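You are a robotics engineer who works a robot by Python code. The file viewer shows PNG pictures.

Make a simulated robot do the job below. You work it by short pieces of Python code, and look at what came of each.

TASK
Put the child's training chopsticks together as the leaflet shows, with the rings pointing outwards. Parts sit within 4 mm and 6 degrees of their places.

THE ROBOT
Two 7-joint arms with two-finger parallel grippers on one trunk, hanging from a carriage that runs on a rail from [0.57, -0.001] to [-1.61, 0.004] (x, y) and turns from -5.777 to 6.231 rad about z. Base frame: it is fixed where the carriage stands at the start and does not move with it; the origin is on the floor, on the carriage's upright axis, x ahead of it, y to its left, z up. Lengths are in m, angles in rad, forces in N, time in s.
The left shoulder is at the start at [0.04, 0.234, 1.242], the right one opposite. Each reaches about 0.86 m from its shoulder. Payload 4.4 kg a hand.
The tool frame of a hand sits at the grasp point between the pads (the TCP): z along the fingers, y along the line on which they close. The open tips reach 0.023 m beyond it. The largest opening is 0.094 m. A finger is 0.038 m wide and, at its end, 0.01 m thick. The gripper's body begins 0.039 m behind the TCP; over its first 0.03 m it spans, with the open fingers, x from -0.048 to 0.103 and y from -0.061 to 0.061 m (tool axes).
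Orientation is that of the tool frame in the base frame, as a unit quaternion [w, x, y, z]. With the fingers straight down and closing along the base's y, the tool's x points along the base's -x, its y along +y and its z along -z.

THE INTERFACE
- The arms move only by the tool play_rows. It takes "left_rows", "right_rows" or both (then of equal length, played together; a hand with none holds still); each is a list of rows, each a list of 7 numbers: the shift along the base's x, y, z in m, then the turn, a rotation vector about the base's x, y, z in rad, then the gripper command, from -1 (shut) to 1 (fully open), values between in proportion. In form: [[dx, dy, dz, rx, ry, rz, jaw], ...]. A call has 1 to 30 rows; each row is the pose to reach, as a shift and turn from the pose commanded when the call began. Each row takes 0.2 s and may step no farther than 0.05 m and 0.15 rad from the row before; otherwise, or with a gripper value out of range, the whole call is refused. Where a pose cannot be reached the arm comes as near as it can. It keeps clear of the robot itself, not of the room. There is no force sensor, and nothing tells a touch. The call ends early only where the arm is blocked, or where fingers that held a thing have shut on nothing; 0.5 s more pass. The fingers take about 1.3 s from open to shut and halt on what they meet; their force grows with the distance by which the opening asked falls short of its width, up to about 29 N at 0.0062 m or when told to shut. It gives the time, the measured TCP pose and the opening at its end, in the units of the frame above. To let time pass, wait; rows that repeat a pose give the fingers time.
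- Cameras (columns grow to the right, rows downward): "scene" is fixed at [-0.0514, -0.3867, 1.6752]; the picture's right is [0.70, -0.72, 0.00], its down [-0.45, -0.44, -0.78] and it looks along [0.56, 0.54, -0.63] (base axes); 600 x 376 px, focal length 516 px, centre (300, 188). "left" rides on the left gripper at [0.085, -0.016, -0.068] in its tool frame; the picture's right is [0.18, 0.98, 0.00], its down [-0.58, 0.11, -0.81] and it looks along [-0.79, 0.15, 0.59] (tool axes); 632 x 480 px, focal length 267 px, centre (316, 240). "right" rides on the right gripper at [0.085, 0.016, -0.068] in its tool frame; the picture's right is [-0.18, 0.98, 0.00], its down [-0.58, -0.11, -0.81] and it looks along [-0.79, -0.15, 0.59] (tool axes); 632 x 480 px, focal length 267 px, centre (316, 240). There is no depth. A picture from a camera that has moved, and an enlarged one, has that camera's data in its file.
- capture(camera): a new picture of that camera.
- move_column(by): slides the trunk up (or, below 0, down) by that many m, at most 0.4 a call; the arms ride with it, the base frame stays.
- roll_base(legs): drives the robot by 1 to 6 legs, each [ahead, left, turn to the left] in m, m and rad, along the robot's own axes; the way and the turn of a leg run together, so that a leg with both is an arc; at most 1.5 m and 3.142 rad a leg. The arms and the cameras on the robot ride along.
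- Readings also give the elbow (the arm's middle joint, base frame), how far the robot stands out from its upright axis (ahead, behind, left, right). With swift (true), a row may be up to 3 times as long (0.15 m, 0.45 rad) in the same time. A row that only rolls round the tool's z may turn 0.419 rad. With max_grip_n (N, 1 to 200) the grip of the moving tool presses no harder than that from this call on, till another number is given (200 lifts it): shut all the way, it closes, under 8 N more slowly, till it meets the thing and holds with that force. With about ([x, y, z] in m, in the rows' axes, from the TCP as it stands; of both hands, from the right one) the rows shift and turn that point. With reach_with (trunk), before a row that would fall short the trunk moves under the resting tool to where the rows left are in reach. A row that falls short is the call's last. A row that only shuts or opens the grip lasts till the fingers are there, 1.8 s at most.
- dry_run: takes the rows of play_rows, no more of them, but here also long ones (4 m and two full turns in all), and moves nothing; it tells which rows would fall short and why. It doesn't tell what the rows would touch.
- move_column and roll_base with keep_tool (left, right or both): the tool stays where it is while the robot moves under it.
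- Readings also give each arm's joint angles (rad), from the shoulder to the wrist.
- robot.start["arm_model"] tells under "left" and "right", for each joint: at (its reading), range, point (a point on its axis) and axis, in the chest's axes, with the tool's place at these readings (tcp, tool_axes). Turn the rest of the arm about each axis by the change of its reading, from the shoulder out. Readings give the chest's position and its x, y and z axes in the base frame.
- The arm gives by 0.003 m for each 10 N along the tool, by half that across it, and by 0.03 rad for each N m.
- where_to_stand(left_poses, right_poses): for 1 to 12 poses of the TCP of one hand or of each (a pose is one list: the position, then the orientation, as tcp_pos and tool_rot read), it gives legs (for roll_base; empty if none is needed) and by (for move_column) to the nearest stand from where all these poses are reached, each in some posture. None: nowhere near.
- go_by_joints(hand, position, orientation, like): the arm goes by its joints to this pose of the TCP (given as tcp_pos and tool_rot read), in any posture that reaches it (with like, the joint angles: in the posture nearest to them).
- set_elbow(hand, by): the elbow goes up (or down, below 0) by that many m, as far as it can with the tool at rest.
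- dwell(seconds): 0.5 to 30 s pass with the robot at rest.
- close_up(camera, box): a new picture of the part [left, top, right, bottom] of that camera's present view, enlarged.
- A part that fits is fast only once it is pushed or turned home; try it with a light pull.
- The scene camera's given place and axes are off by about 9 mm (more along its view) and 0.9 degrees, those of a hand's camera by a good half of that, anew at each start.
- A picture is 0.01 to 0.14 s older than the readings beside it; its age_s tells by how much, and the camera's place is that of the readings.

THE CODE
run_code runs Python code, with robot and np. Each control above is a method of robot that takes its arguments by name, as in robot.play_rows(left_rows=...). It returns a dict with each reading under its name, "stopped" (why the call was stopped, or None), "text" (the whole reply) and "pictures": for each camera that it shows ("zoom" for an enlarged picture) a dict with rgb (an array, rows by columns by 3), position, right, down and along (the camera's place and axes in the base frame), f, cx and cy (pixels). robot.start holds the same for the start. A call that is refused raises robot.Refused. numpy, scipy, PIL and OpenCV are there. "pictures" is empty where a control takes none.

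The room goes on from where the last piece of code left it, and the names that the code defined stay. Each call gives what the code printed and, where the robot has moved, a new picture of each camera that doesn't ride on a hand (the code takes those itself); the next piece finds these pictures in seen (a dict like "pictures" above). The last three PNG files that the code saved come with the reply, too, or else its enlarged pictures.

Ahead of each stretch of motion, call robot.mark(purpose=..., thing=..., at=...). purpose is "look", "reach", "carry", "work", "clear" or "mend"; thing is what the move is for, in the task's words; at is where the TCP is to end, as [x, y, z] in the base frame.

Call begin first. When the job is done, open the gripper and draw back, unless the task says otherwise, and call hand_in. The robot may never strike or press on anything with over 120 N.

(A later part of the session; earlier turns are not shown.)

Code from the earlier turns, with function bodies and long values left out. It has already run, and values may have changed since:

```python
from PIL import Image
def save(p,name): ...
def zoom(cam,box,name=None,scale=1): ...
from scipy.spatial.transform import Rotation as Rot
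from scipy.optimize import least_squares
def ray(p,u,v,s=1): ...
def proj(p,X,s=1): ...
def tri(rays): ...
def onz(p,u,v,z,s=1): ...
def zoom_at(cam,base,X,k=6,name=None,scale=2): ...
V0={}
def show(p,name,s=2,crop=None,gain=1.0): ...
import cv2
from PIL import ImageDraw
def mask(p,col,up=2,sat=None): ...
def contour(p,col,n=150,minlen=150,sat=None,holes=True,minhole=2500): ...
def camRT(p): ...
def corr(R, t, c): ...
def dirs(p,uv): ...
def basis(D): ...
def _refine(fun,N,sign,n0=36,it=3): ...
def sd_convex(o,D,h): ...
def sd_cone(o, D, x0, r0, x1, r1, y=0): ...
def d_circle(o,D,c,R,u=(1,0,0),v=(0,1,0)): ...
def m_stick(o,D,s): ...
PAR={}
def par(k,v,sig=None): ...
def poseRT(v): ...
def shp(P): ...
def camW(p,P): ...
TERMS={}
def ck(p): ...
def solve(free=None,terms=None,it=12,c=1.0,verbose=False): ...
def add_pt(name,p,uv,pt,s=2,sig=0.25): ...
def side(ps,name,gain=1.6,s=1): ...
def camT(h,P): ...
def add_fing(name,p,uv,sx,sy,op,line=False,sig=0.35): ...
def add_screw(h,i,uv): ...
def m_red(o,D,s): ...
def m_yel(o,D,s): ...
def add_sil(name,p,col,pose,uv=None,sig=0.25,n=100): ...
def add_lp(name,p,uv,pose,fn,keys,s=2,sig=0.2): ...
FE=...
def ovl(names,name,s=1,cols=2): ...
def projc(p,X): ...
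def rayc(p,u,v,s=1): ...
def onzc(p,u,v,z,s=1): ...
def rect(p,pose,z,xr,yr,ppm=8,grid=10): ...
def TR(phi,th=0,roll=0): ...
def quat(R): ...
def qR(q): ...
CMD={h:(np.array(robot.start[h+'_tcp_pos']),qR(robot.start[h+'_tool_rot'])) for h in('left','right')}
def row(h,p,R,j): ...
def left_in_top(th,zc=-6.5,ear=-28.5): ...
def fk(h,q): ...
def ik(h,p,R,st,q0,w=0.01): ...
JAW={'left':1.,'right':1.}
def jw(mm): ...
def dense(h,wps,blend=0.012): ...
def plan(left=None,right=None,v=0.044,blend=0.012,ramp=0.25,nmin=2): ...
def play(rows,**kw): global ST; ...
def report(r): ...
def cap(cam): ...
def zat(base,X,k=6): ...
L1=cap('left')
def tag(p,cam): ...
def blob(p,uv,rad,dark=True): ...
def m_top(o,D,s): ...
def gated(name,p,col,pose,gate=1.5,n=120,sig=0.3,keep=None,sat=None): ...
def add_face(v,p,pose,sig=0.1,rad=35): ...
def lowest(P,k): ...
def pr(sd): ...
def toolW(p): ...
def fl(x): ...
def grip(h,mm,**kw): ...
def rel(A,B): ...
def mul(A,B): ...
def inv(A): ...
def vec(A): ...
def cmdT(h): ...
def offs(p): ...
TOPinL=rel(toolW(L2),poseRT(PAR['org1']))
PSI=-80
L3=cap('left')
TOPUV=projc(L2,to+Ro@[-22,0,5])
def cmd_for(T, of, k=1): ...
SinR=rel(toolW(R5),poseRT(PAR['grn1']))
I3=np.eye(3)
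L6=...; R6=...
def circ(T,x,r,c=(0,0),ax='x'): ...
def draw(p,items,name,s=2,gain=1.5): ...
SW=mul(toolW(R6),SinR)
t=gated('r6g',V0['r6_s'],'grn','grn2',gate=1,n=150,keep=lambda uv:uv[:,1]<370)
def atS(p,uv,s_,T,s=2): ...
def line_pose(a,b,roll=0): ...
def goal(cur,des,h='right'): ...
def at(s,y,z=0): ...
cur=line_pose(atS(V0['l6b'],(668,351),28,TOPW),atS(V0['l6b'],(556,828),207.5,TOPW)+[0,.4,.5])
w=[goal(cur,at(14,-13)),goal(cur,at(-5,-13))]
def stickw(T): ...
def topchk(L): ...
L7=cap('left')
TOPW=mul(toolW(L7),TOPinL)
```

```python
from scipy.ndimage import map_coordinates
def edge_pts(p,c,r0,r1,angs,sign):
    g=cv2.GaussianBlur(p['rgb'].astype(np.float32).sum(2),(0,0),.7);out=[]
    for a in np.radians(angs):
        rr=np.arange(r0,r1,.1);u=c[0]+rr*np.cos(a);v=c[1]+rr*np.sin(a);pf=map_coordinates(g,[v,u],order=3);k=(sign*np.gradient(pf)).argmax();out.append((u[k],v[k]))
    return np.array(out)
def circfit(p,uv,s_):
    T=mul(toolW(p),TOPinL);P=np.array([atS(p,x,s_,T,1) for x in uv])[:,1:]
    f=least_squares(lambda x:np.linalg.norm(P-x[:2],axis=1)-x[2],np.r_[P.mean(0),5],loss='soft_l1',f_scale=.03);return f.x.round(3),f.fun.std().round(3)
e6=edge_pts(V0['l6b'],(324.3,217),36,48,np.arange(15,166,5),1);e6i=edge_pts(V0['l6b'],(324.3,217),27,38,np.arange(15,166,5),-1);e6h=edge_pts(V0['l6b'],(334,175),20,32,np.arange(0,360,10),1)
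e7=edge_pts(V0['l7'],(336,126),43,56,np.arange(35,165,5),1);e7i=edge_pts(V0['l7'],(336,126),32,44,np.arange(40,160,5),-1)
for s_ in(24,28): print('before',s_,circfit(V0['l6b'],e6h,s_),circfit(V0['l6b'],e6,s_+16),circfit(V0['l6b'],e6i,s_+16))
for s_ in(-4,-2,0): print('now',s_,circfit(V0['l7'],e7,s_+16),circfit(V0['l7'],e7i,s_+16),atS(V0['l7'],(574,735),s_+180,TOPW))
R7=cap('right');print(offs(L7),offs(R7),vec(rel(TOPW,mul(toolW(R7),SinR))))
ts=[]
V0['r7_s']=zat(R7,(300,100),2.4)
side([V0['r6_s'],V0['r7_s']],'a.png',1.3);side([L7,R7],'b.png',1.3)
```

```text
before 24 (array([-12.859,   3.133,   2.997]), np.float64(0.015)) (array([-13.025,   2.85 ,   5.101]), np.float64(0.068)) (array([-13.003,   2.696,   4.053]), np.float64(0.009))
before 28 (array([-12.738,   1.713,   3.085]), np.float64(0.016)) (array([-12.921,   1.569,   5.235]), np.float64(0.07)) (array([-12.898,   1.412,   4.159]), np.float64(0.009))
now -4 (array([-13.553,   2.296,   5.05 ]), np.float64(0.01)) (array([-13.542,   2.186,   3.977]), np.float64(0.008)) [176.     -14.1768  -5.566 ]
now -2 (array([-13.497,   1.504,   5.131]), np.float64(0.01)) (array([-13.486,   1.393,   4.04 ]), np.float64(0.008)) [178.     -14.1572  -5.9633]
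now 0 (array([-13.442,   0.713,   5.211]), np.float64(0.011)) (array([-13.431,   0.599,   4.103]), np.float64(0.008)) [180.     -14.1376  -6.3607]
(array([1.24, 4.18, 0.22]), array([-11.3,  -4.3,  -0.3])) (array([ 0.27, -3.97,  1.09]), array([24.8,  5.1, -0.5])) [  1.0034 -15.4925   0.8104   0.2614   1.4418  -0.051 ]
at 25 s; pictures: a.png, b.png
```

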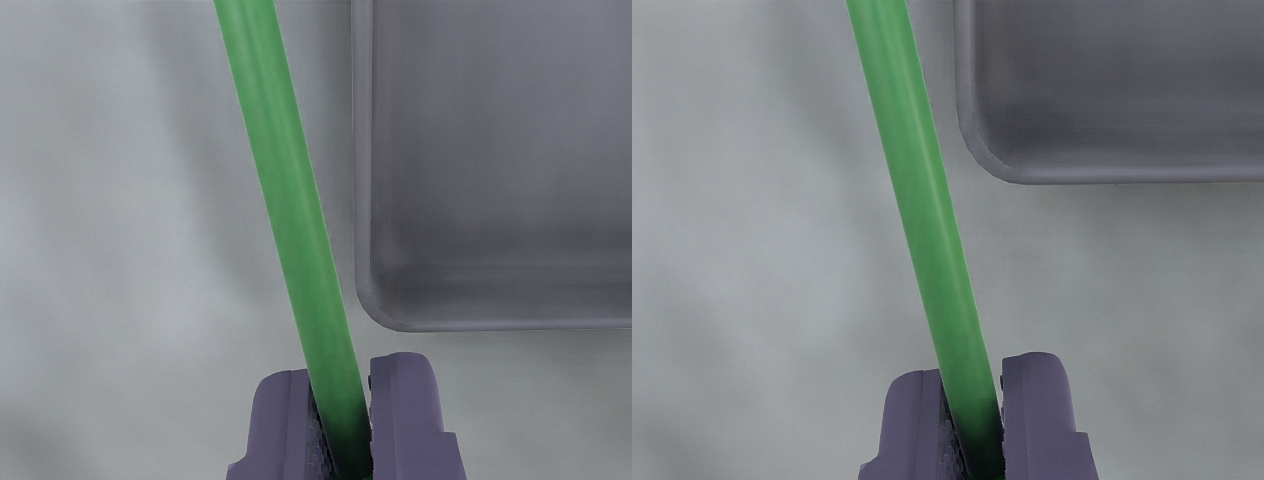

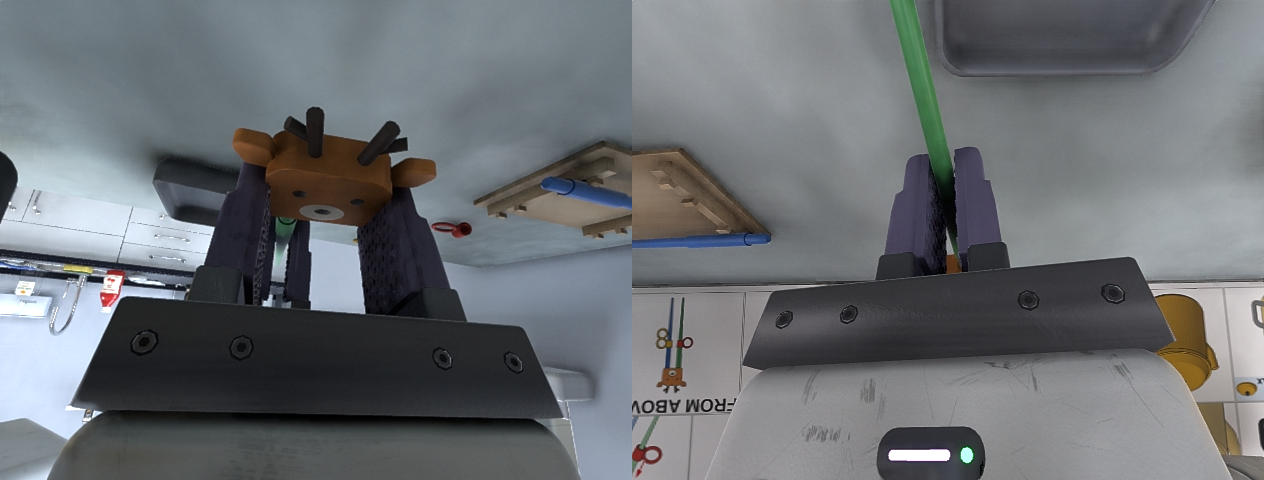

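```python
V0['r7']=zat(R7,(322,250),6);show(V0['r7'],'a.png',4,crop=(200,150,440,400),gain=1.5)
V0['r7_b']=zat(R7,(80,205),3.5);V0['l7_b']=zat(L7,(535,190),3);side([V0['r7_b'],V0['l7_b']],'b.png',1.5)
```

```text
at 25 s; pictures: a.png, b.png
```

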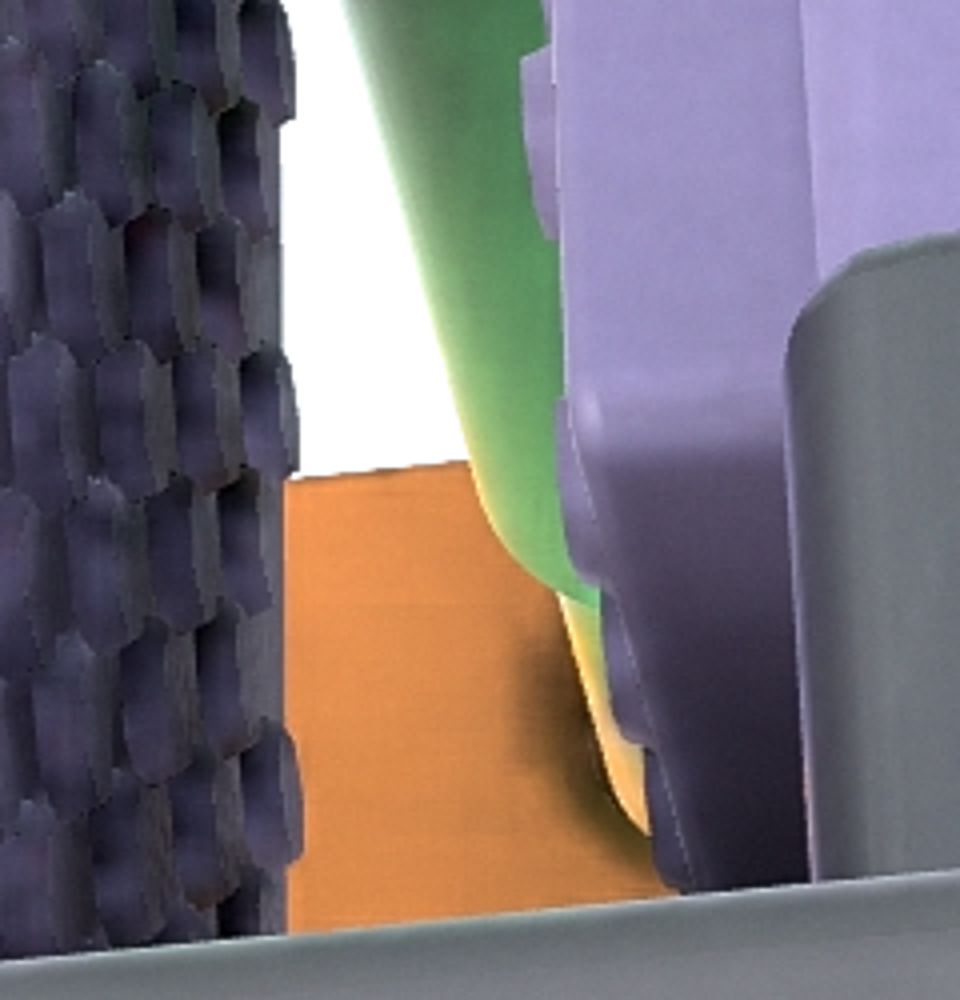

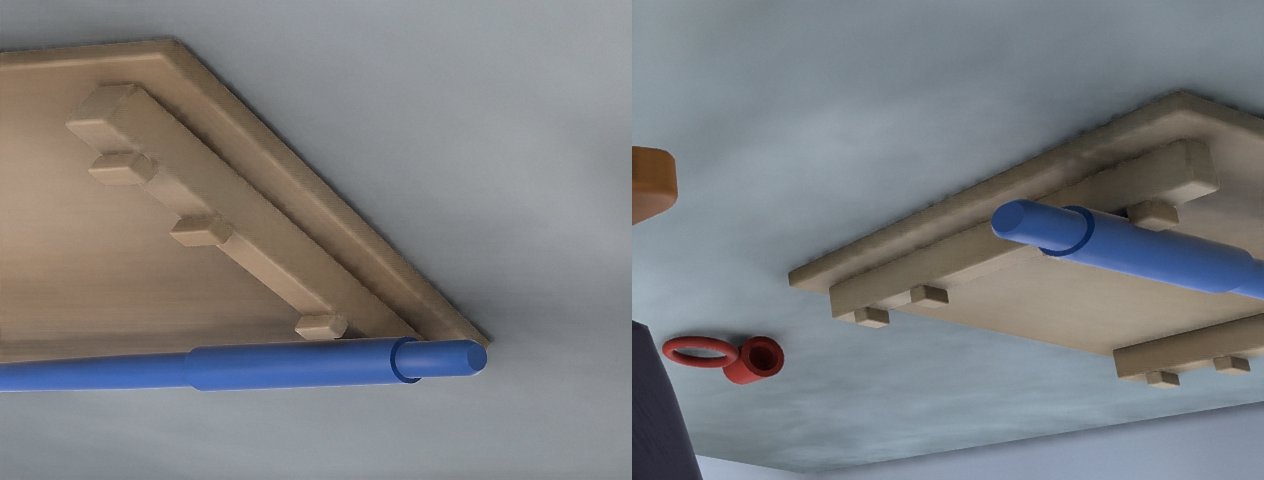

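```python
SW=mul(toolW(R7),SinR);p=V0['r7']
cv=lambda u,v:((u+.5)/4-.5+200,(v+.5)/4-.5+150)
print('lower edge in stick frame',[atS(p,cv(380,470),x,SW,1) for x in(0,1,2)])
P=np.array([atS(p,cv(*uv),16,SW,1) for uv in((483,505),(497,537),(520,566),(558,594),(597,612))]);print(P,np.hypot(P[:,1],P[:,2]))
P=np.array([atS(p,cv(*uv),2.5,SW,1) for uv in((607,778),(620,806),(648,834))]);print(P,np.hypot(P[:,1],P[:,2]))
T0=poseRT(PAR['org0']);p=V0['s_top']
def drawc(p,items,name,crop,s=6,gain=1.8):
    q=dict(p);q['rgb']=p['rgb'][crop[1]:crop[3],crop[0]:crop[2]];q['cx']-=crop[0];q['cy']-=crop[1];draw(q,items,name,s,gain)
ys=np.linspace(-20,20,30)
ed=np.vstack([np.stack([0*ys,ys,0*ys+z],1) for z in(-8.2,8.2)])@T0[0].T+T0[1]
drawc(p,[(circ(T0,-1.2,4.3,(y,0)),(255,255,0)) for y in(-13,13)]+[(ed,(0,255,255))],'a.png',(255,165,405,275),8)
```

```text
lower edge in stick frame [array([ 0.    , 10.6083, -8.8617]), array([ 1.    , 10.439 , -8.2165]), array([ 2.    , 10.2696, -7.5713])]
[[16.      5.4003  2.7764]
 [16.      5.0839  3.7207]
 [16.      4.5506  4.6009]
 [16.      3.6608  5.4906]
 [16.      2.7449  6.1008]] [6.0722 6.3    6.4712 6.5991 6.6898]
[[2.5    4.4105 2.8633]
 [2.5    4.1049 3.7209]
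 [2.5    3.416  4.6163]] [5.2584 5.5403 5.7428]
at 25 s; pictures: a.png
```

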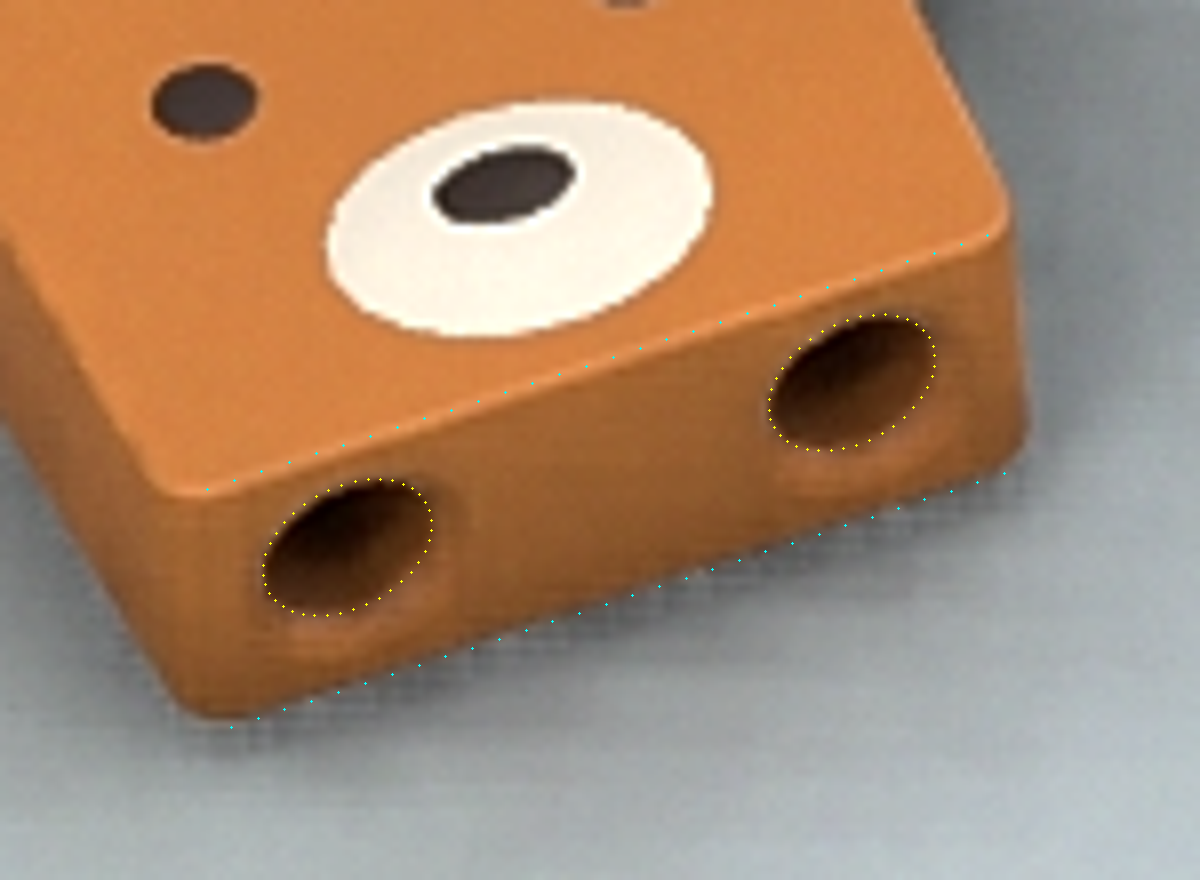

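```python
cur=line_pose(np.array([-8.5,-13.25,1.4]),np.array([171.5,-13.6,0.1]))
w=[goal(cur,at(2.5,-13,0.2)),goal(cur,at(2,-13)),goal(cur,at(-5,-13))]
robot.mark(purpose='mend',thing='green chopstick into the topper',at=fl(w[-1][0]))
mid=goal(cur,line_pose(np.array([-2,-13.2,1.2]),np.array([178,-13.5,0.1])))
rows={'right_rows':[row('right',*x,-1) for x in(mid,w[0],w[1],goal(cur,at(0,-13)),goal(cur,at(-2.5,-13)),w[2])]}
r=play(rows)
def look_stick(y,s_):
    global L7,R7,TOPW
    L7=cap('left');topchk(L7);TOPW=mul(toolW(L7),TOPinL);V0['l7']=zat(L7,TOPW[1]+TOPW[0]@[60,y,0],5)
    R7=cap('right');V0['r7']=zat(R7,(322,250),6)
    print(offs(L7),offs(R7),vec(rel(TOPW,mul(toolW(R7),SinR))))
    draw(V0['l7'],[(stickw(mul(TOPW,at(s_,y))),(255,0,255))],'a.png');show(V0['r7'],'b.png',4,crop=(220,190,420,400),gain=1.3)
look_stick(-13,-5)
```

```text
t 26.7 stopped: None chest [0.0996, 0.0005, 1.2415]
left [0.4205, 0.3228, 0.8797] err mm [ 0.9  1.5 -0.1] mrad [-12.4  -4.3   0.1] open 0.0429 [0.86, 0.328, -1.189, 1.616, 1.222, -1.513, -1.056] [0.0922, 0.4613, 1.0136]
right [0.4221, 0.246, 0.872] err mm [ 2.1 -3.2  1.5] mrad [18.3  1.3 -5.6] open 0.0089 [1.009, 0.468, -1.52, 1.922, 1.03, -1.538, 0.49] [0.6026, -0.0258, 1.0552]
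topper shift px (7 px/mm) [[0.4, -0.2], [0.2, 0.2], [0.6, 0.2], [-0.2, -0.2], [0.2, -0.2]]
(array([1.46, 2.44, 0.17]), array([-12.1,  -6.3,  -0.7])) (array([ 1.45, -1.72,  2.12]), array([17.6,  0.8, -4.5])) [  0.8455 -13.3344   0.1302   0.16     0.6454   0.0065]
at 27 s; pictures: scene, a.png, b.png
```

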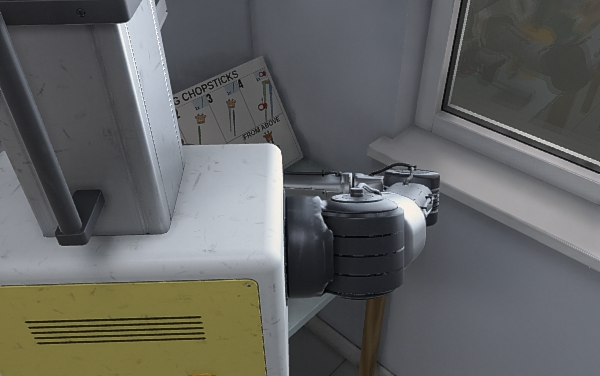

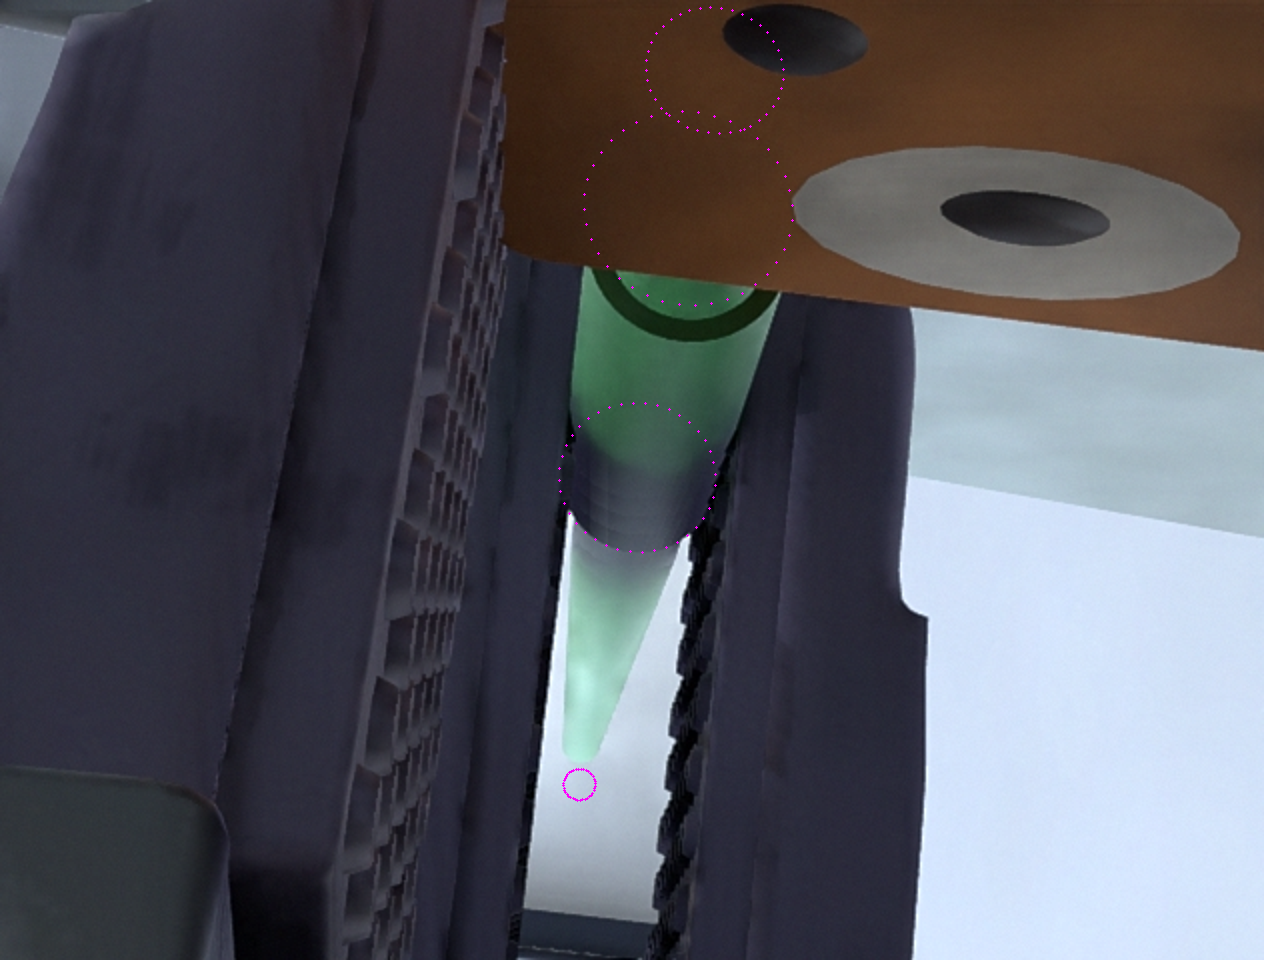

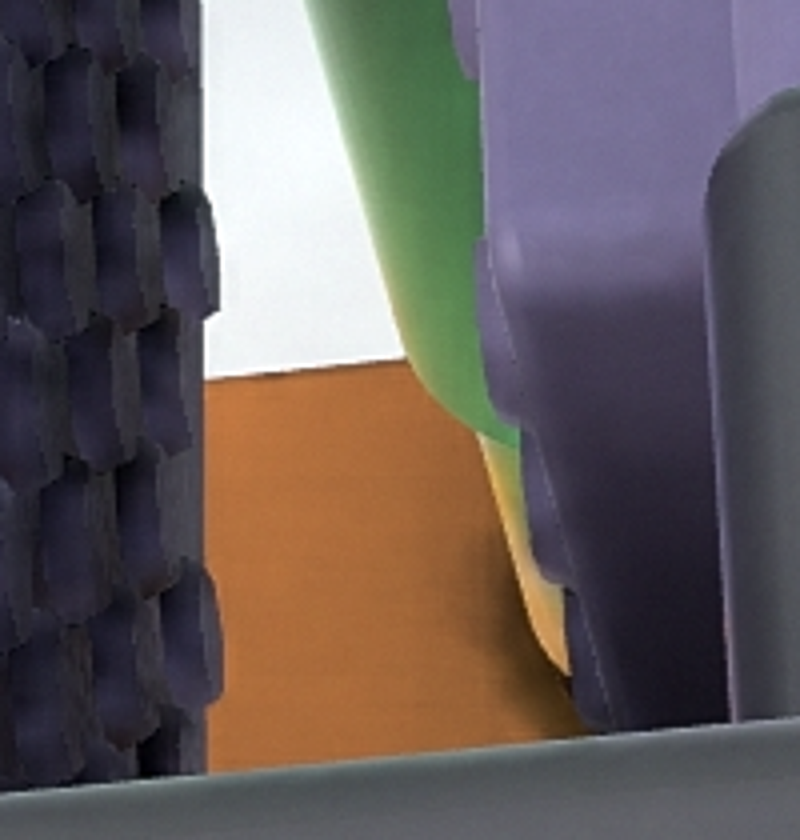

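```python
TL=toolW(L1)
for x in(-46,-48): print(x,[atS(V0['s_g1'],uv,x,TL).round(1) for uv in((571,187),(704,150),(727,297),(597,336))])
print('screws',[atS(V0['s_g1'],uv,-26.6,TL).round(1) for uv in((457,332),(537,309),(801,229))])
print('rail',[atS(V0['s_g1'],uv,-26,TL).round(1) for uv in((430,380),(838,257),(412,290))])
print('white',[atS(V0['s_g1'],uv,-28,TL).round(1) for uv in((415,285),(815,160),(385,150))])
TL3=toolW(L3)
for x in(-46,-48): print(x,[atS(V0['s3_top'],uv,x,TL3).round(1) for uv in((566,127),(675,38))])
print('screws',[atS(V0['s3_top'],uv,-26.6,TL3).round(1) for uv in((389,189),(456,131))])
Lt=inv(TOPinL);Rt=mul(line_pose(np.array([0,-13,.7]),np.array([180,-13,-5.])),inv(SinR))
for z in(-44,-48,-52): print(z,'left box corner',Lt[0]@[-48,0,z]+Lt[1],'right box',Rt[0]@[-48,0,-70]+Rt[1])
```

```text
-46 [array([-46. , -13.8, -80.2]), array([-46. ,  15.9, -79.8]), array([-46. ,  14.9, -46.1]), array([-46. , -14.6, -46.2])]
-48 [array([-48. , -14.3, -81. ]), array([-48. ,  15.4, -80.6]), array([-48. ,  14.3, -46.9]), array([-48. , -15.1, -47. ])]
screws [array([-26.6, -39.6, -48.1]), array([-26.6, -21.6, -47.9]), array([-26.6,  39.4, -48.1])]
rail [array([-26. , -47.4, -39. ]), array([-26. ,  46.7, -39. ]), array([-26. , -47.1, -60. ])]
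white [array([-28. , -46.6, -61.7]), array([-28. ,  44.9, -63.2]), array([-28. , -46.9, -92.8])]
-46 [array([-46. , -13.6, -45.2]), array([-46. ,  15.8, -44.1])]
-48 [array([-48. , -15. , -46.4]), array([-48. ,  14.3, -45.3])]
screws [array([-26.6, -39.1, -47.6]), array([-26.6, -21.4, -47.6])]
-44 left box corner [15.8015 -0.0609 79.2095] right box [ 15.0853 -12.6091  84.3684]
-48 left box corner [14.4462 -0.0672 82.9729] right box [ 15.0853 -12.6091  84.3684]
-52 left box corner [13.0909 -0.0736 86.7363] right box [ 15.0853 -12.6091  84.3684]
at 27 s; pictures: none, as the robot has not moved
```

```python
ofL=(np.array([.5,.4,.5]),np.array([-1.5,-2.3,-2.5]))
RZ=Rot.from_euler('z',PSI,degrees=True).as_matrix();DOWN=(RZ,np.array([426,284,808.2]))
T=mul(DOWN,inv(TOPinL));pL,RL=cmd_for(T,ofL);ax=RZ[:,0]
pR,RR=CMD['right'];p0=CMD['left'][0]
robot.mark(purpose='mend',thing='deer topper',at=fl(pL))
rows=plan(left=[(p0+[0,0,-.002],CMD['left'][1]),(pL+[0,0,.018],RL),(pL,RL)],right=[(pR+ax*.055,RR)],v=0.014,blend=0.006)
n=len(rows['left_rows'])
rows['left_rows']=[[0,0,0,0,0,0,-1]]*2+rows['left_rows'];rows['right_rows']=rows['right_rows']+[rows['right_rows'][-1]]*2
print(np.array(rows['right_rows'])[:4,:3],np.array(rows['left_rows'])[:4,:3])
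r=play(rows)
L8=cap('left');topchk(L8);print(vec(mul(toolW(L8),TOPinL)),offs(L8));show(L8,'a.png',1.3,gain=1.5)
```

```text
[[ 0.0007 -0.0039  0.    ]
 [ 0.0027 -0.0155  0.    ]
 [ 0.0048 -0.0271  0.    ]
 [ 0.0068 -0.0387  0.    ]] [[ 0.      0.      0.    ]
 [ 0.      0.      0.    ]
 [ 0.0003 -0.0019 -0.0035]
 [ 0.0013 -0.009  -0.0137]]
t 28.6 stopped: None chest [0.0996, 0.0005, 1.2416]
left [0.4259, 0.297, 0.8302] err mm [ 2.9 -0.8  1. ] mrad [ 1.5 -1.   0.7] open 0.0429 [0.799, 0.279, -1.244, 1.548, 1.133, -1.433, -1.066] [0.0991, 0.4386, 0.9902]
right [0.4302, 0.1945, 0.8713] err mm [ 0.6 -0.5  0.8] mrad [ 1.4 -0.2 -2.7] open 0.0089 [0.979, 0.593, -1.534, 2.063, 1.009, -1.545, 0.51] [0.6159, -0.0751, 1.06]
topper shift px (7 px/mm) [[0.2, -0.2], [-0.2, -0.2], [0.4, 0.2], [0.2, 0.2], [0.0, 0.2]]
[425.5974 283.8252 808.4152 -79.926    0.1407  -0.0459] (array([0.11, 0.17, 0.75]), array([ 0.8, -1.1, -1.2]))
at 29 s; pictures: scene, a.png
```

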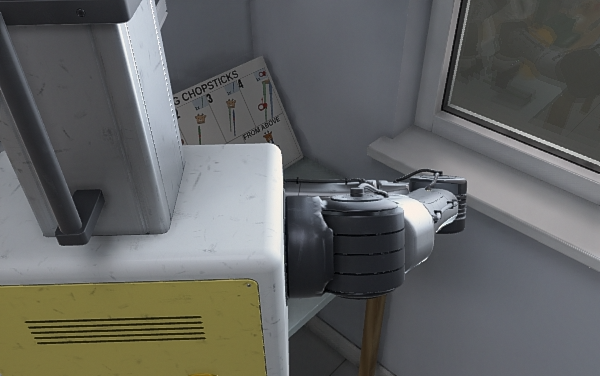

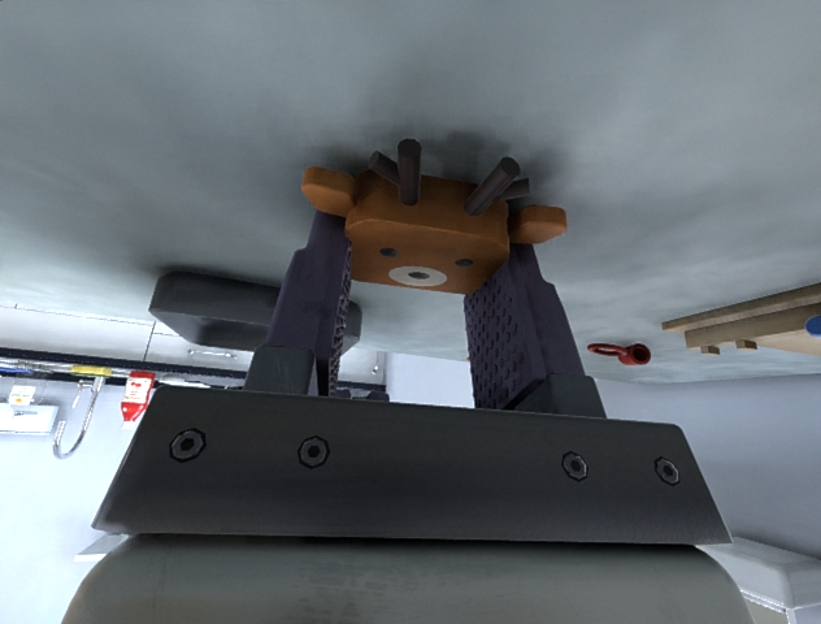

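```python
pl,Rl_=left_in_top(38,zc=-6.2,ear=-29.8);print(pl)
T=mul(mul(cmdT('left'),TOPinL),(Rl_,pl))
robot.mark(purpose='mend',thing='deer topper',at=fl(T[1]/1e3))
JAW['left']=jw(53)
rows=plan(left=[(T[1]/1e3,T[0])],v=0.028);rows['left_rows']=[[0,0,0,0,0,0,jw(53)]]+rows['left_rows']
d=robot.dry_run(**rows)['text'];print(d)
V0['l8_top']=zat(L8,TOPUV,2.6);V0['l8_r']=zat(L8,(480,272),6)
if 'every row' in d:
    r=play(rows);L9=cap('left');TW=mul(toolW(L8),TOPinL);TOPUV9=projc(L9,TW[1]+TW[0]@[-25,0,0]);V0['l9_top']=zat(L9,TOPUV9,2.6);V0['l9_r']=zat(L9,PAR['red0'][:3],6)
    side([L9,V0['l9_top']],'a.png',1.8)
```

```text
[-21.0189  -0.      23.6218]
every row is in reach
t 31.0 stopped: None chest [0.0997, 0.0005, 1.2415]
left [0.4241, 0.3033, 0.8323] err mm [ 2.3 -1.   1. ] mrad [ 0.7 -2.6 -0.1] open 0.0527 [0.73, 0.3, -1.112, 1.452, 1.4, -1.374, -1.292] [0.082, 0.4347, 0.9787]
right [0.4304, 0.1945, 0.8714] err mm [ 0.8 -0.5  0.9] mrad [ 1.4 -0.2 -2.7] open 0.0089 [0.979, 0.593, -1.534, 2.063, 1.009, -1.546, 0.51] [0.6159, -0.0751, 1.06]
at 31 s; pictures: scene, a.png
```

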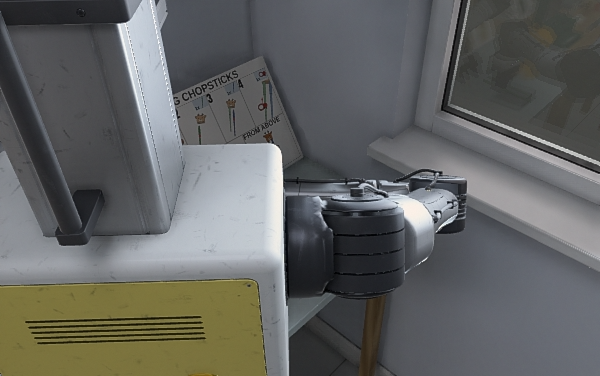

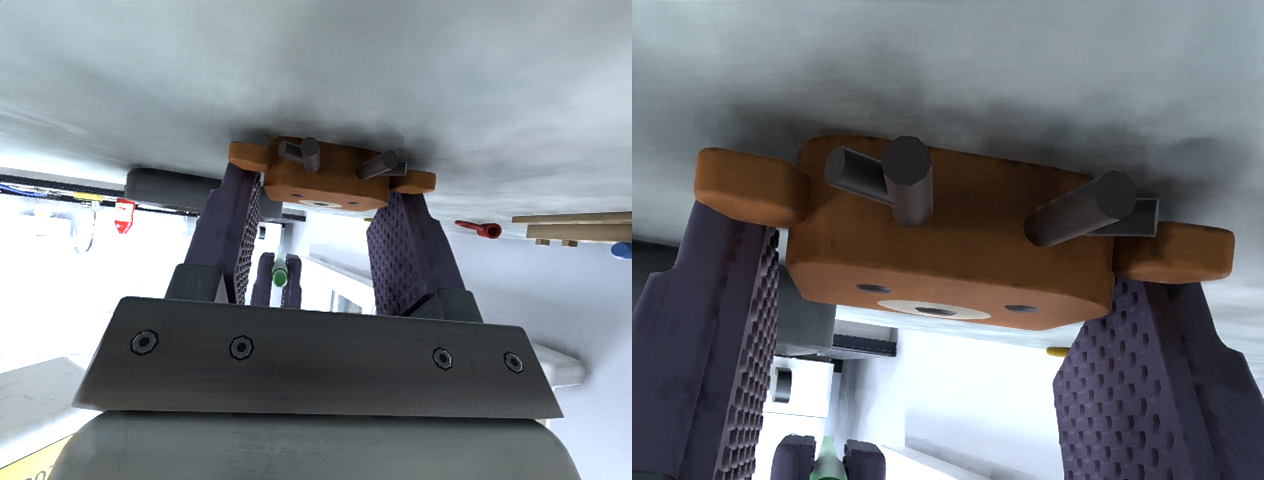

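```python
r=grip('left',0)
L10=cap('left');V0['l10_top']=zat(L10,TOPUV9,2.6);V0['l10_r']=zat(L10,PAR['red0'][:3],6);V0['l10_s']=zat(L10,(280,275),6);V0['l10_t2']=zat(L10,(330,178),4)
side([V0['l10_t2'],V0['l10_s']],'a.png',1.6);side([V0['l8_top'],V0['l10_top']],'b.png',2.2)
```

```text
t 32.2 stopped: None chest [0.0996, 0.0005, 1.2415]
left [0.4238, 0.303, 0.832] err mm [ 2.  -1.3  0.7] mrad [ 0.7 -2.6 -0.1] open 0.0433 [0.728, 0.3, -1.112, 1.452, 1.4, -1.372, -1.292] [0.082, 0.4347, 0.9787]
right [0.4302, 0.1945, 0.8713] err mm [ 0.6 -0.5  0.8] mrad [ 1.4 -0.2 -2.7] open 0.0089 [0.979, 0.593, -1.534, 2.063, 1.009, -1.546, 0.51] [0.6159, -0.0751, 1.06]
at 32 s; pictures: scene, a.png, b.png
```

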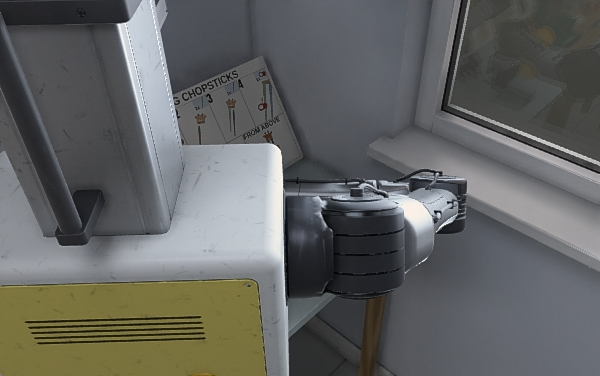

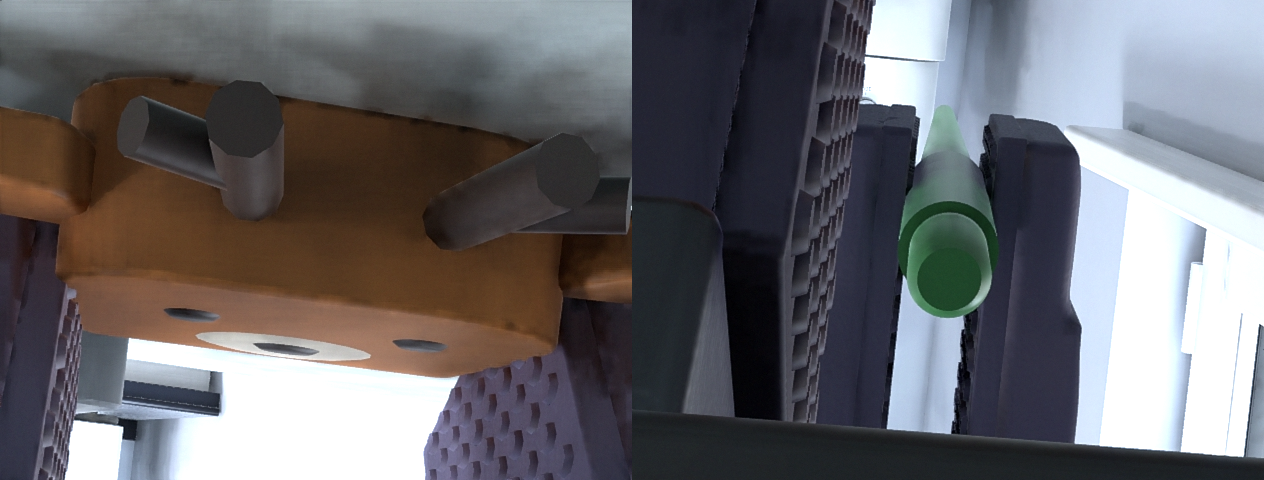

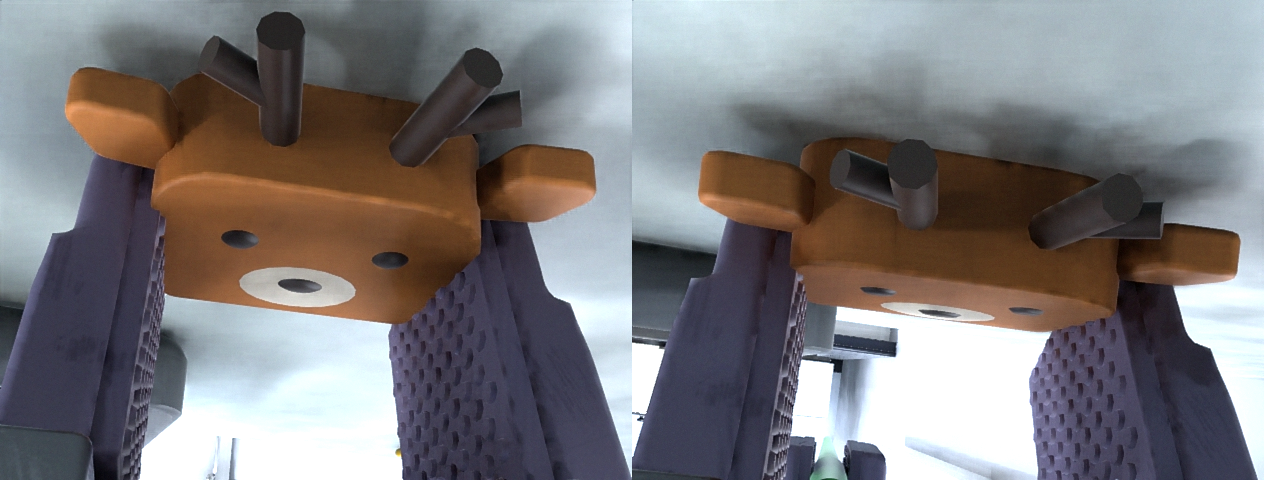

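```python
par('ant',[-55,10.4,0],[3,3,.3]);par('nose',[-13,8.3],[2,1])
FE.update(antG=(lambda P:P['ant']*[1,-1,1],['ant']),antB=(lambda P:P['ant'],['ant']),nose=(lambda P:np.array([P['nose'][0],0,P['nose'][1]]),['nose']))
v8=vec(mul(toolW(L8),TOPinL));v8[2]=808.2;v8[4:]=0
par('org8',v8,[2,2,.3,2,.15,.15]);par('org10',v8,[2,2,.3,2,.3,.15]);ts=[]
for v,pose,d in(('l8_top','org8',dict(antG=(280.5,31),antB=(482,69),nose=(299.5,286))),('l10_t2','org10',dict(antG=(245.5,119),antB=(567.5,171),eyeG=(191,314.5),eyeB=(419.5,345.5),nose=(286,348.5))),
  ('l9_top','org8',dict(antG=(276,157),antB=(483,195),eyeG=(241.5,288),eyeB=(388,308.5),nose=(303,311))),('l1_top','org0',dict(nose=(279,367))),('l_top','org0',dict(nose=(248.7,229.2),antG=(476.5,288),antB=(441,382)))):
    for k,uv in d.items(): add_lp('p'+v+pose+k,V0[v],uv,pose,*FE[k],s=1,sig=.1 if v!='l_top' else .3);ts.append('p'+v+pose+k)
ts+=add_face('l8_top',V0['l8_top'],'org8')+[t for t in TERMS if 'org0' in TERMS[t][1] and t not in ts]+['eyez']
fr=['org8','org10','ant','nose',L8['nz'],L9['nz'],L10['nz']]
solve(free=fr,terms=ts,it=8)
ts+=[gated(v+'org',V0[v],'org',po,gate=.5) for v,po in(('l8_top','org8'),('l9_top','org8'),('l10_t2','org10'))]+[gated(v+'red',V0[v],'red','red0',gate=4,n=50) for v in('l8_r','l9_r','l10_r')]
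pr(solve(free=fr+['eye','H','D','W','W2','re','r1','r2','org0'],terms=ts,it=6,c=.5))
TOPinL_old=TOPinL;TOPinL=rel(toolW(L10),poseRT(PAR['org10']));print();print(vec(inv(TOPinL)),vec(rel(poseRT(PAR['org8']),toolW(L8))),offs(L10))
TOPW=poseRT(PAR['org10']);R10=cap('right')
print('kin',vec(rel(TOPW,mul(toolW(R10),SinR))),vec(rel(TOPW,mul(cmdT('right'),SinR))),'cam',rel(TOPW,camW(L10,PAR))[1])
p=V0['l10_s'];eh=edge_pts(p,(317,280),26,37,np.arange(0,360,10),1)
for s_ in(24,27,30): print(s_,circfit(p,eh,s_),atS(p,(312,114),s_+180,TOPW,1))
```

```text
org8 [425.89 283.2  808.36 -80.23  -0.04  -0.01] [0.35 0.36 0.17 0.12 0.11 0.09]
org10 [426.47 283.45 808.3  -80.19  -0.01  -0.06] [0.49 0.51 0.2  0.15 0.15 0.1 ]
ant [-55.78  10.94  -0.46] [0.15 0.05 0.1 ]
nose [-13.07   8.79] [0.15 0.08]
nzl16 [ 0.22  0.13  0.34 -0.94 -0.29  1.18] [0.33 0.26 0.39 1.08 0.97 1.07]
nzl17 [-0.76 -0.08 -0.49  0.22 -0.11 -0.06] [0.33 0.24 0.4  1.06 0.95 1.06]
nzl18 [-0.37 -0.25 -0.21 -0.29 -0.42  0.66] [0.46 0.29 0.55 1.2  1.25 1.16]
eye [-24.97  11.01   8.11] [0.07 0.03 0.05]
H [16.27] ; D [39.6] ; W [43.93] ; W2 [46.73] ; re [0.74] ; r1 [2.81] ; r2 [9.34] ; org0 [ 482.86  261.73  808.21 -112.14   -0.02   -0.  ] [0.05 0.05 0.04 0.11 0.05 0.05]

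[ -20.7203   -0.0208   23.6369 -179.8981   37.8947  179.8063] [ -14.6903    0.027    21.7623 -179.7417   19.6663  179.8711] (array([ 1.11, -0.42,  0.6 ]), array([ 0.4, -3.6, -1.9]))
kin [ 30.7248 -14.0124  49.4018   0.7244  -1.0081  -0.3153] [ 28.4093 -13.1136  47.3792   0.7903  -1.2151  -0.345 ] cam [-124.1856  -17.3416   21.7632]
24 (array([-12.892,  49.274,   2.939]), np.float64(0.189)) [204.     -12.2224  49.1888]
27 (array([-12.802,  49.831,   2.998]), np.float64(0.193)) [207.     -12.1756  49.4395]
30 (array([-12.712,  50.388,   3.057]), np.float64(0.197)) [210.     -12.1288  49.6902]
at 32 s; pictures: none, as the robot has not moved
```

```python
cur=line_pose(np.array([28.5,-12.76,50.1]),np.array([208.5,-12.15,49.55]))
STEP=cur[0].T@(atS(V0['l10_s'],(449,329),28.5+43,TOPW,1)-cur[1]);print(STEP)
wR=goal(cur,at(9,-13,50));pL=CMD['left'][0]+[0,0,.05]
robot.mark(purpose='carry',thing='deer topper and green chopstick',at=fl(wR[0]))
r=play(plan(left=[(pL,CMD['left'][1])],right=[wR],v=0.014))
V0['ref']=V0['l10_top'];TOPUV=TOPUV9
def topchk(L):
    p=zat(L,TOPUV,2.6);q=V0['ref'];g=lambda a:cv2.GaussianBlur((a['rgb'][...,0].astype(np.float32)-a['rgb'][...,2])/(a['rgb'].astype(np.float32).sum(2)+10),(0,0),1)
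    A,B=g(q),g(p);out=[]
    for u,v in((246,285),(392,300),(270,190),(440,215),(110,185),(570,255)):
        m=cv2.matchTemplate(B[v-55:v+55,u-60:u+60],A[v-30:v+30,u-40:u+40],cv2.TM_CCOEFF_NORMED);m=cv2.resize(m,None,fx=5,fy=5,interpolation=cv2.INTER_CUBIC)
        j,i=np.unravel_index(m.argmax(),m.shape);out.append((round((i+.5)/5-.5-20,1),round((j+.5)/5-.5-25,1)))
    print('topper shift px (7 px/mm)',np.array(out).tolist());return p
look_stick(-13,9)
```

```text
[43.0219 17.9472 12.8854]
t 33.7 stopped: None chest [0.0997, 0.0005, 1.2415]
left [0.4233, 0.3018, 0.8811] err mm [ 1.5 -2.5 -0.2] mrad [ 1.2 -2.1  1.1] open 0.0433 [0.773, 0.323, -1.084, 1.562, 1.428, -1.433, -1.189] [0.0819, 0.447, 0.9907]
right [0.4266, 0.2126, 0.8716] err mm [ 0.8 -1.6  1. ] mrad [4.5 0.3 0.7] open 0.0089 [0.988, 0.545, -1.525, 2.011, 1.019, -1.552, 0.501] [0.6091, -0.055, 1.0577]
topper shift px (7 px/mm) [[0.4, 0.4], [-0.4, -0.2], [0.2, 0.2], [-0.6, 0.2], [-0.6, 0.0], [0.2, -0.4]]
(array([ 1.52, -2.34,  0.02]), array([ 0.9, -2.5, -0.3])) (array([ 0.79, -1.57,  2.84]), array([ 6.7, -0.5,  1.1])) [  8.5252 -12.9411   1.099    0.5648  -1.0577  -0.1933]
at 34 s; pictures: scene, a.png, b.png
```

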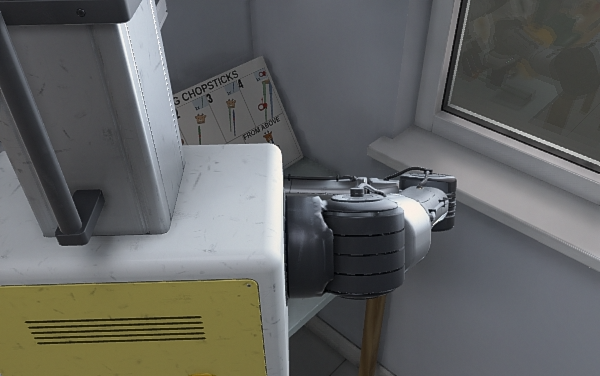

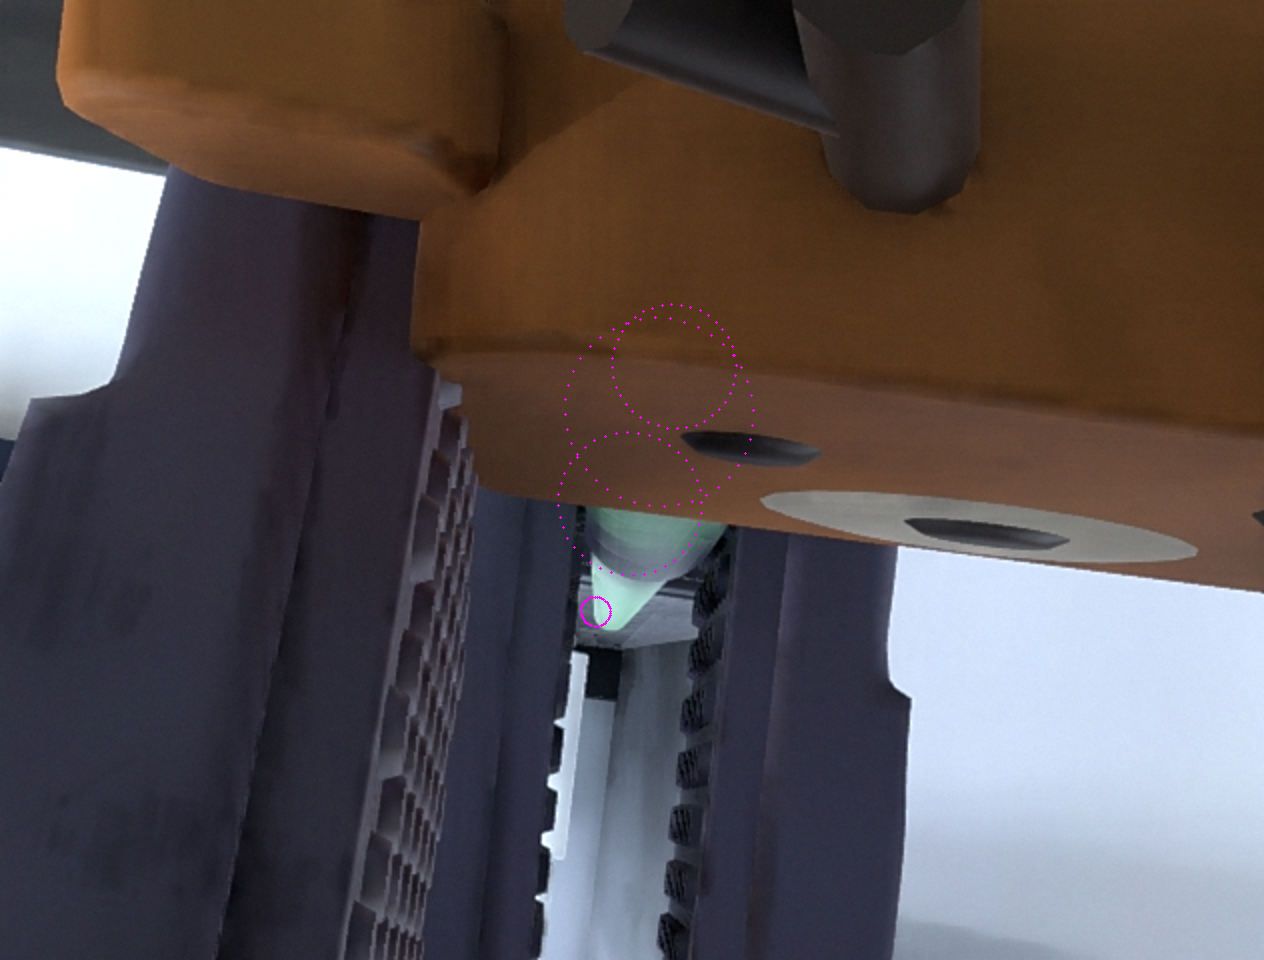

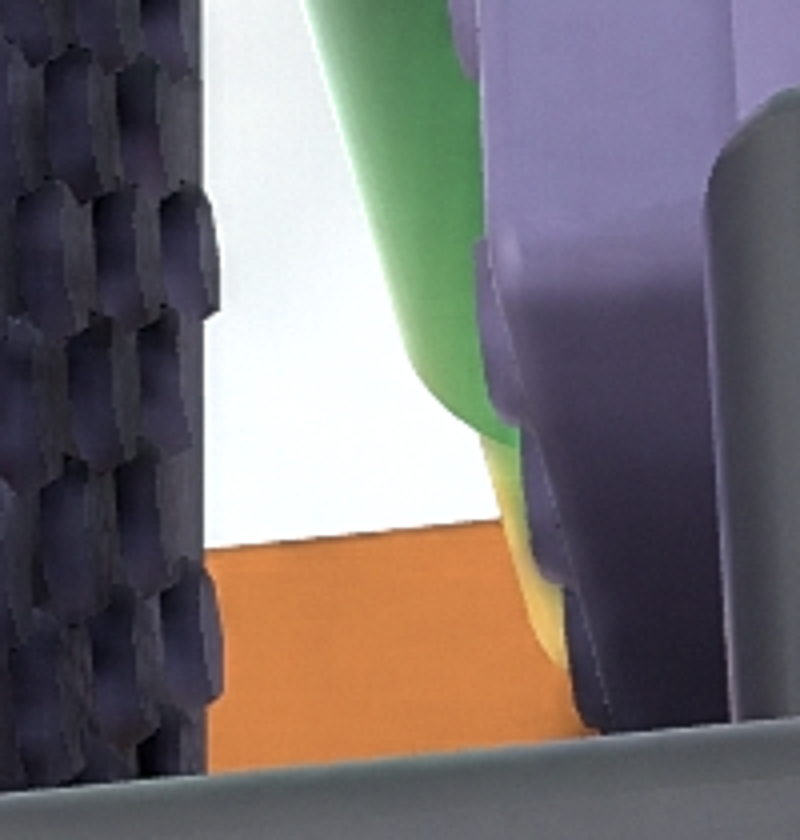

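```python
p=V0['l7']
def stick_from(p,step,tip,s_,STEP=STEP):
    a=atS(p,step,s_+STEP[0],TOPW)-[0,STEP[1],STEP[2]];b=atS(p,tip,s_+180,TOPW);d=(b-a)/(b[0]-a[0]);return a-d*STEP[0],b
a,b=stick_from(p,(910,699),(609,615),8);print(a,b,atS(p,(655,511),71,TOPW))
SW=mul(toolW(R7),SinR);cv=lambda u,v:((u+.5)/4-.5+220,(v+.5)/4-.5+190)
print([(s_,1.8-7.85-atS(V0['r7'],cv(350,535),-s_,SW,1)[2]) for s_ in(6,7,8,9)])
```

```text
[  8.     -11.798   -0.2623] [188.     -11.4677   0.2593] [ 71.     -11.2119   0.4198]
[(6, np.float64(-0.8457187373157096)), (7, np.float64(-0.25029193521138193)), (8, np.float64(0.3451348668929315)), (9, np.float64(0.9405616689972449))]
at 34 s; pictures: none, as the robot has not moved
```

```python
cur=line_pose(np.array([7.3,-11.6,-.1]),np.array([187.3,-11.5,.25]))
REF=(cur,cmdT('right'),TOPW)
def gl(des):
    cur,C,TW=REF;T=mul(mul(mul(TW,des),inv(mul(TW,cur))),C);return T[1]/1e3,T[0]
robot.mark(purpose='work',thing='green chopstick into the topper',at=fl(gl(at(-16,-13))[0]))
r=play({'right_rows':[row('right',*gl(at(s_,-13)),-1) for s_ in(5,2,-1,-4,-8,-11)]})
look_stick(-13,-11)
```

```text
t 35.3 stopped: None chest [0.0996, 0.0006, 1.2415]
left [0.422, 0.3036, 0.881] err mm [ 0.2 -0.7 -0.3] mrad [ 3.7 -0.1 -2.4] open 0.0433 [0.773, 0.325, -1.084, 1.562, 1.428, -1.436, -1.19] [0.0787, 0.4464, 0.9933]
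right [0.4218, 0.2319, 0.8711] err mm [ 0.5 -0.1  0.5] mrad [ 1.3 -1.6 -1.5] open 0.0089 [0.995, 0.497, -1.52, 1.962, 1.028, -1.56, 0.501] [0.6043, -0.0385, 1.0564]
topper shift px (7 px/mm) [[0.4, 0.4], [-0.2, -0.2], [-0.2, -0.4], [0.2, -0.4], [-0.4, 0.2], [0.2, -0.4]]
(array([0.84, 0.4 , 0.69]), array([ 1.1, -2.4, -2.1])) (array([-0.08, -1.73,  2.46]), array([ 0.4, -1.8, -0.7])) [ -6.8253 -14.8805  -0.2363   0.5258  -1.3296  -0.1835]
at 35 s; pictures: scene, a.png, b.png
```

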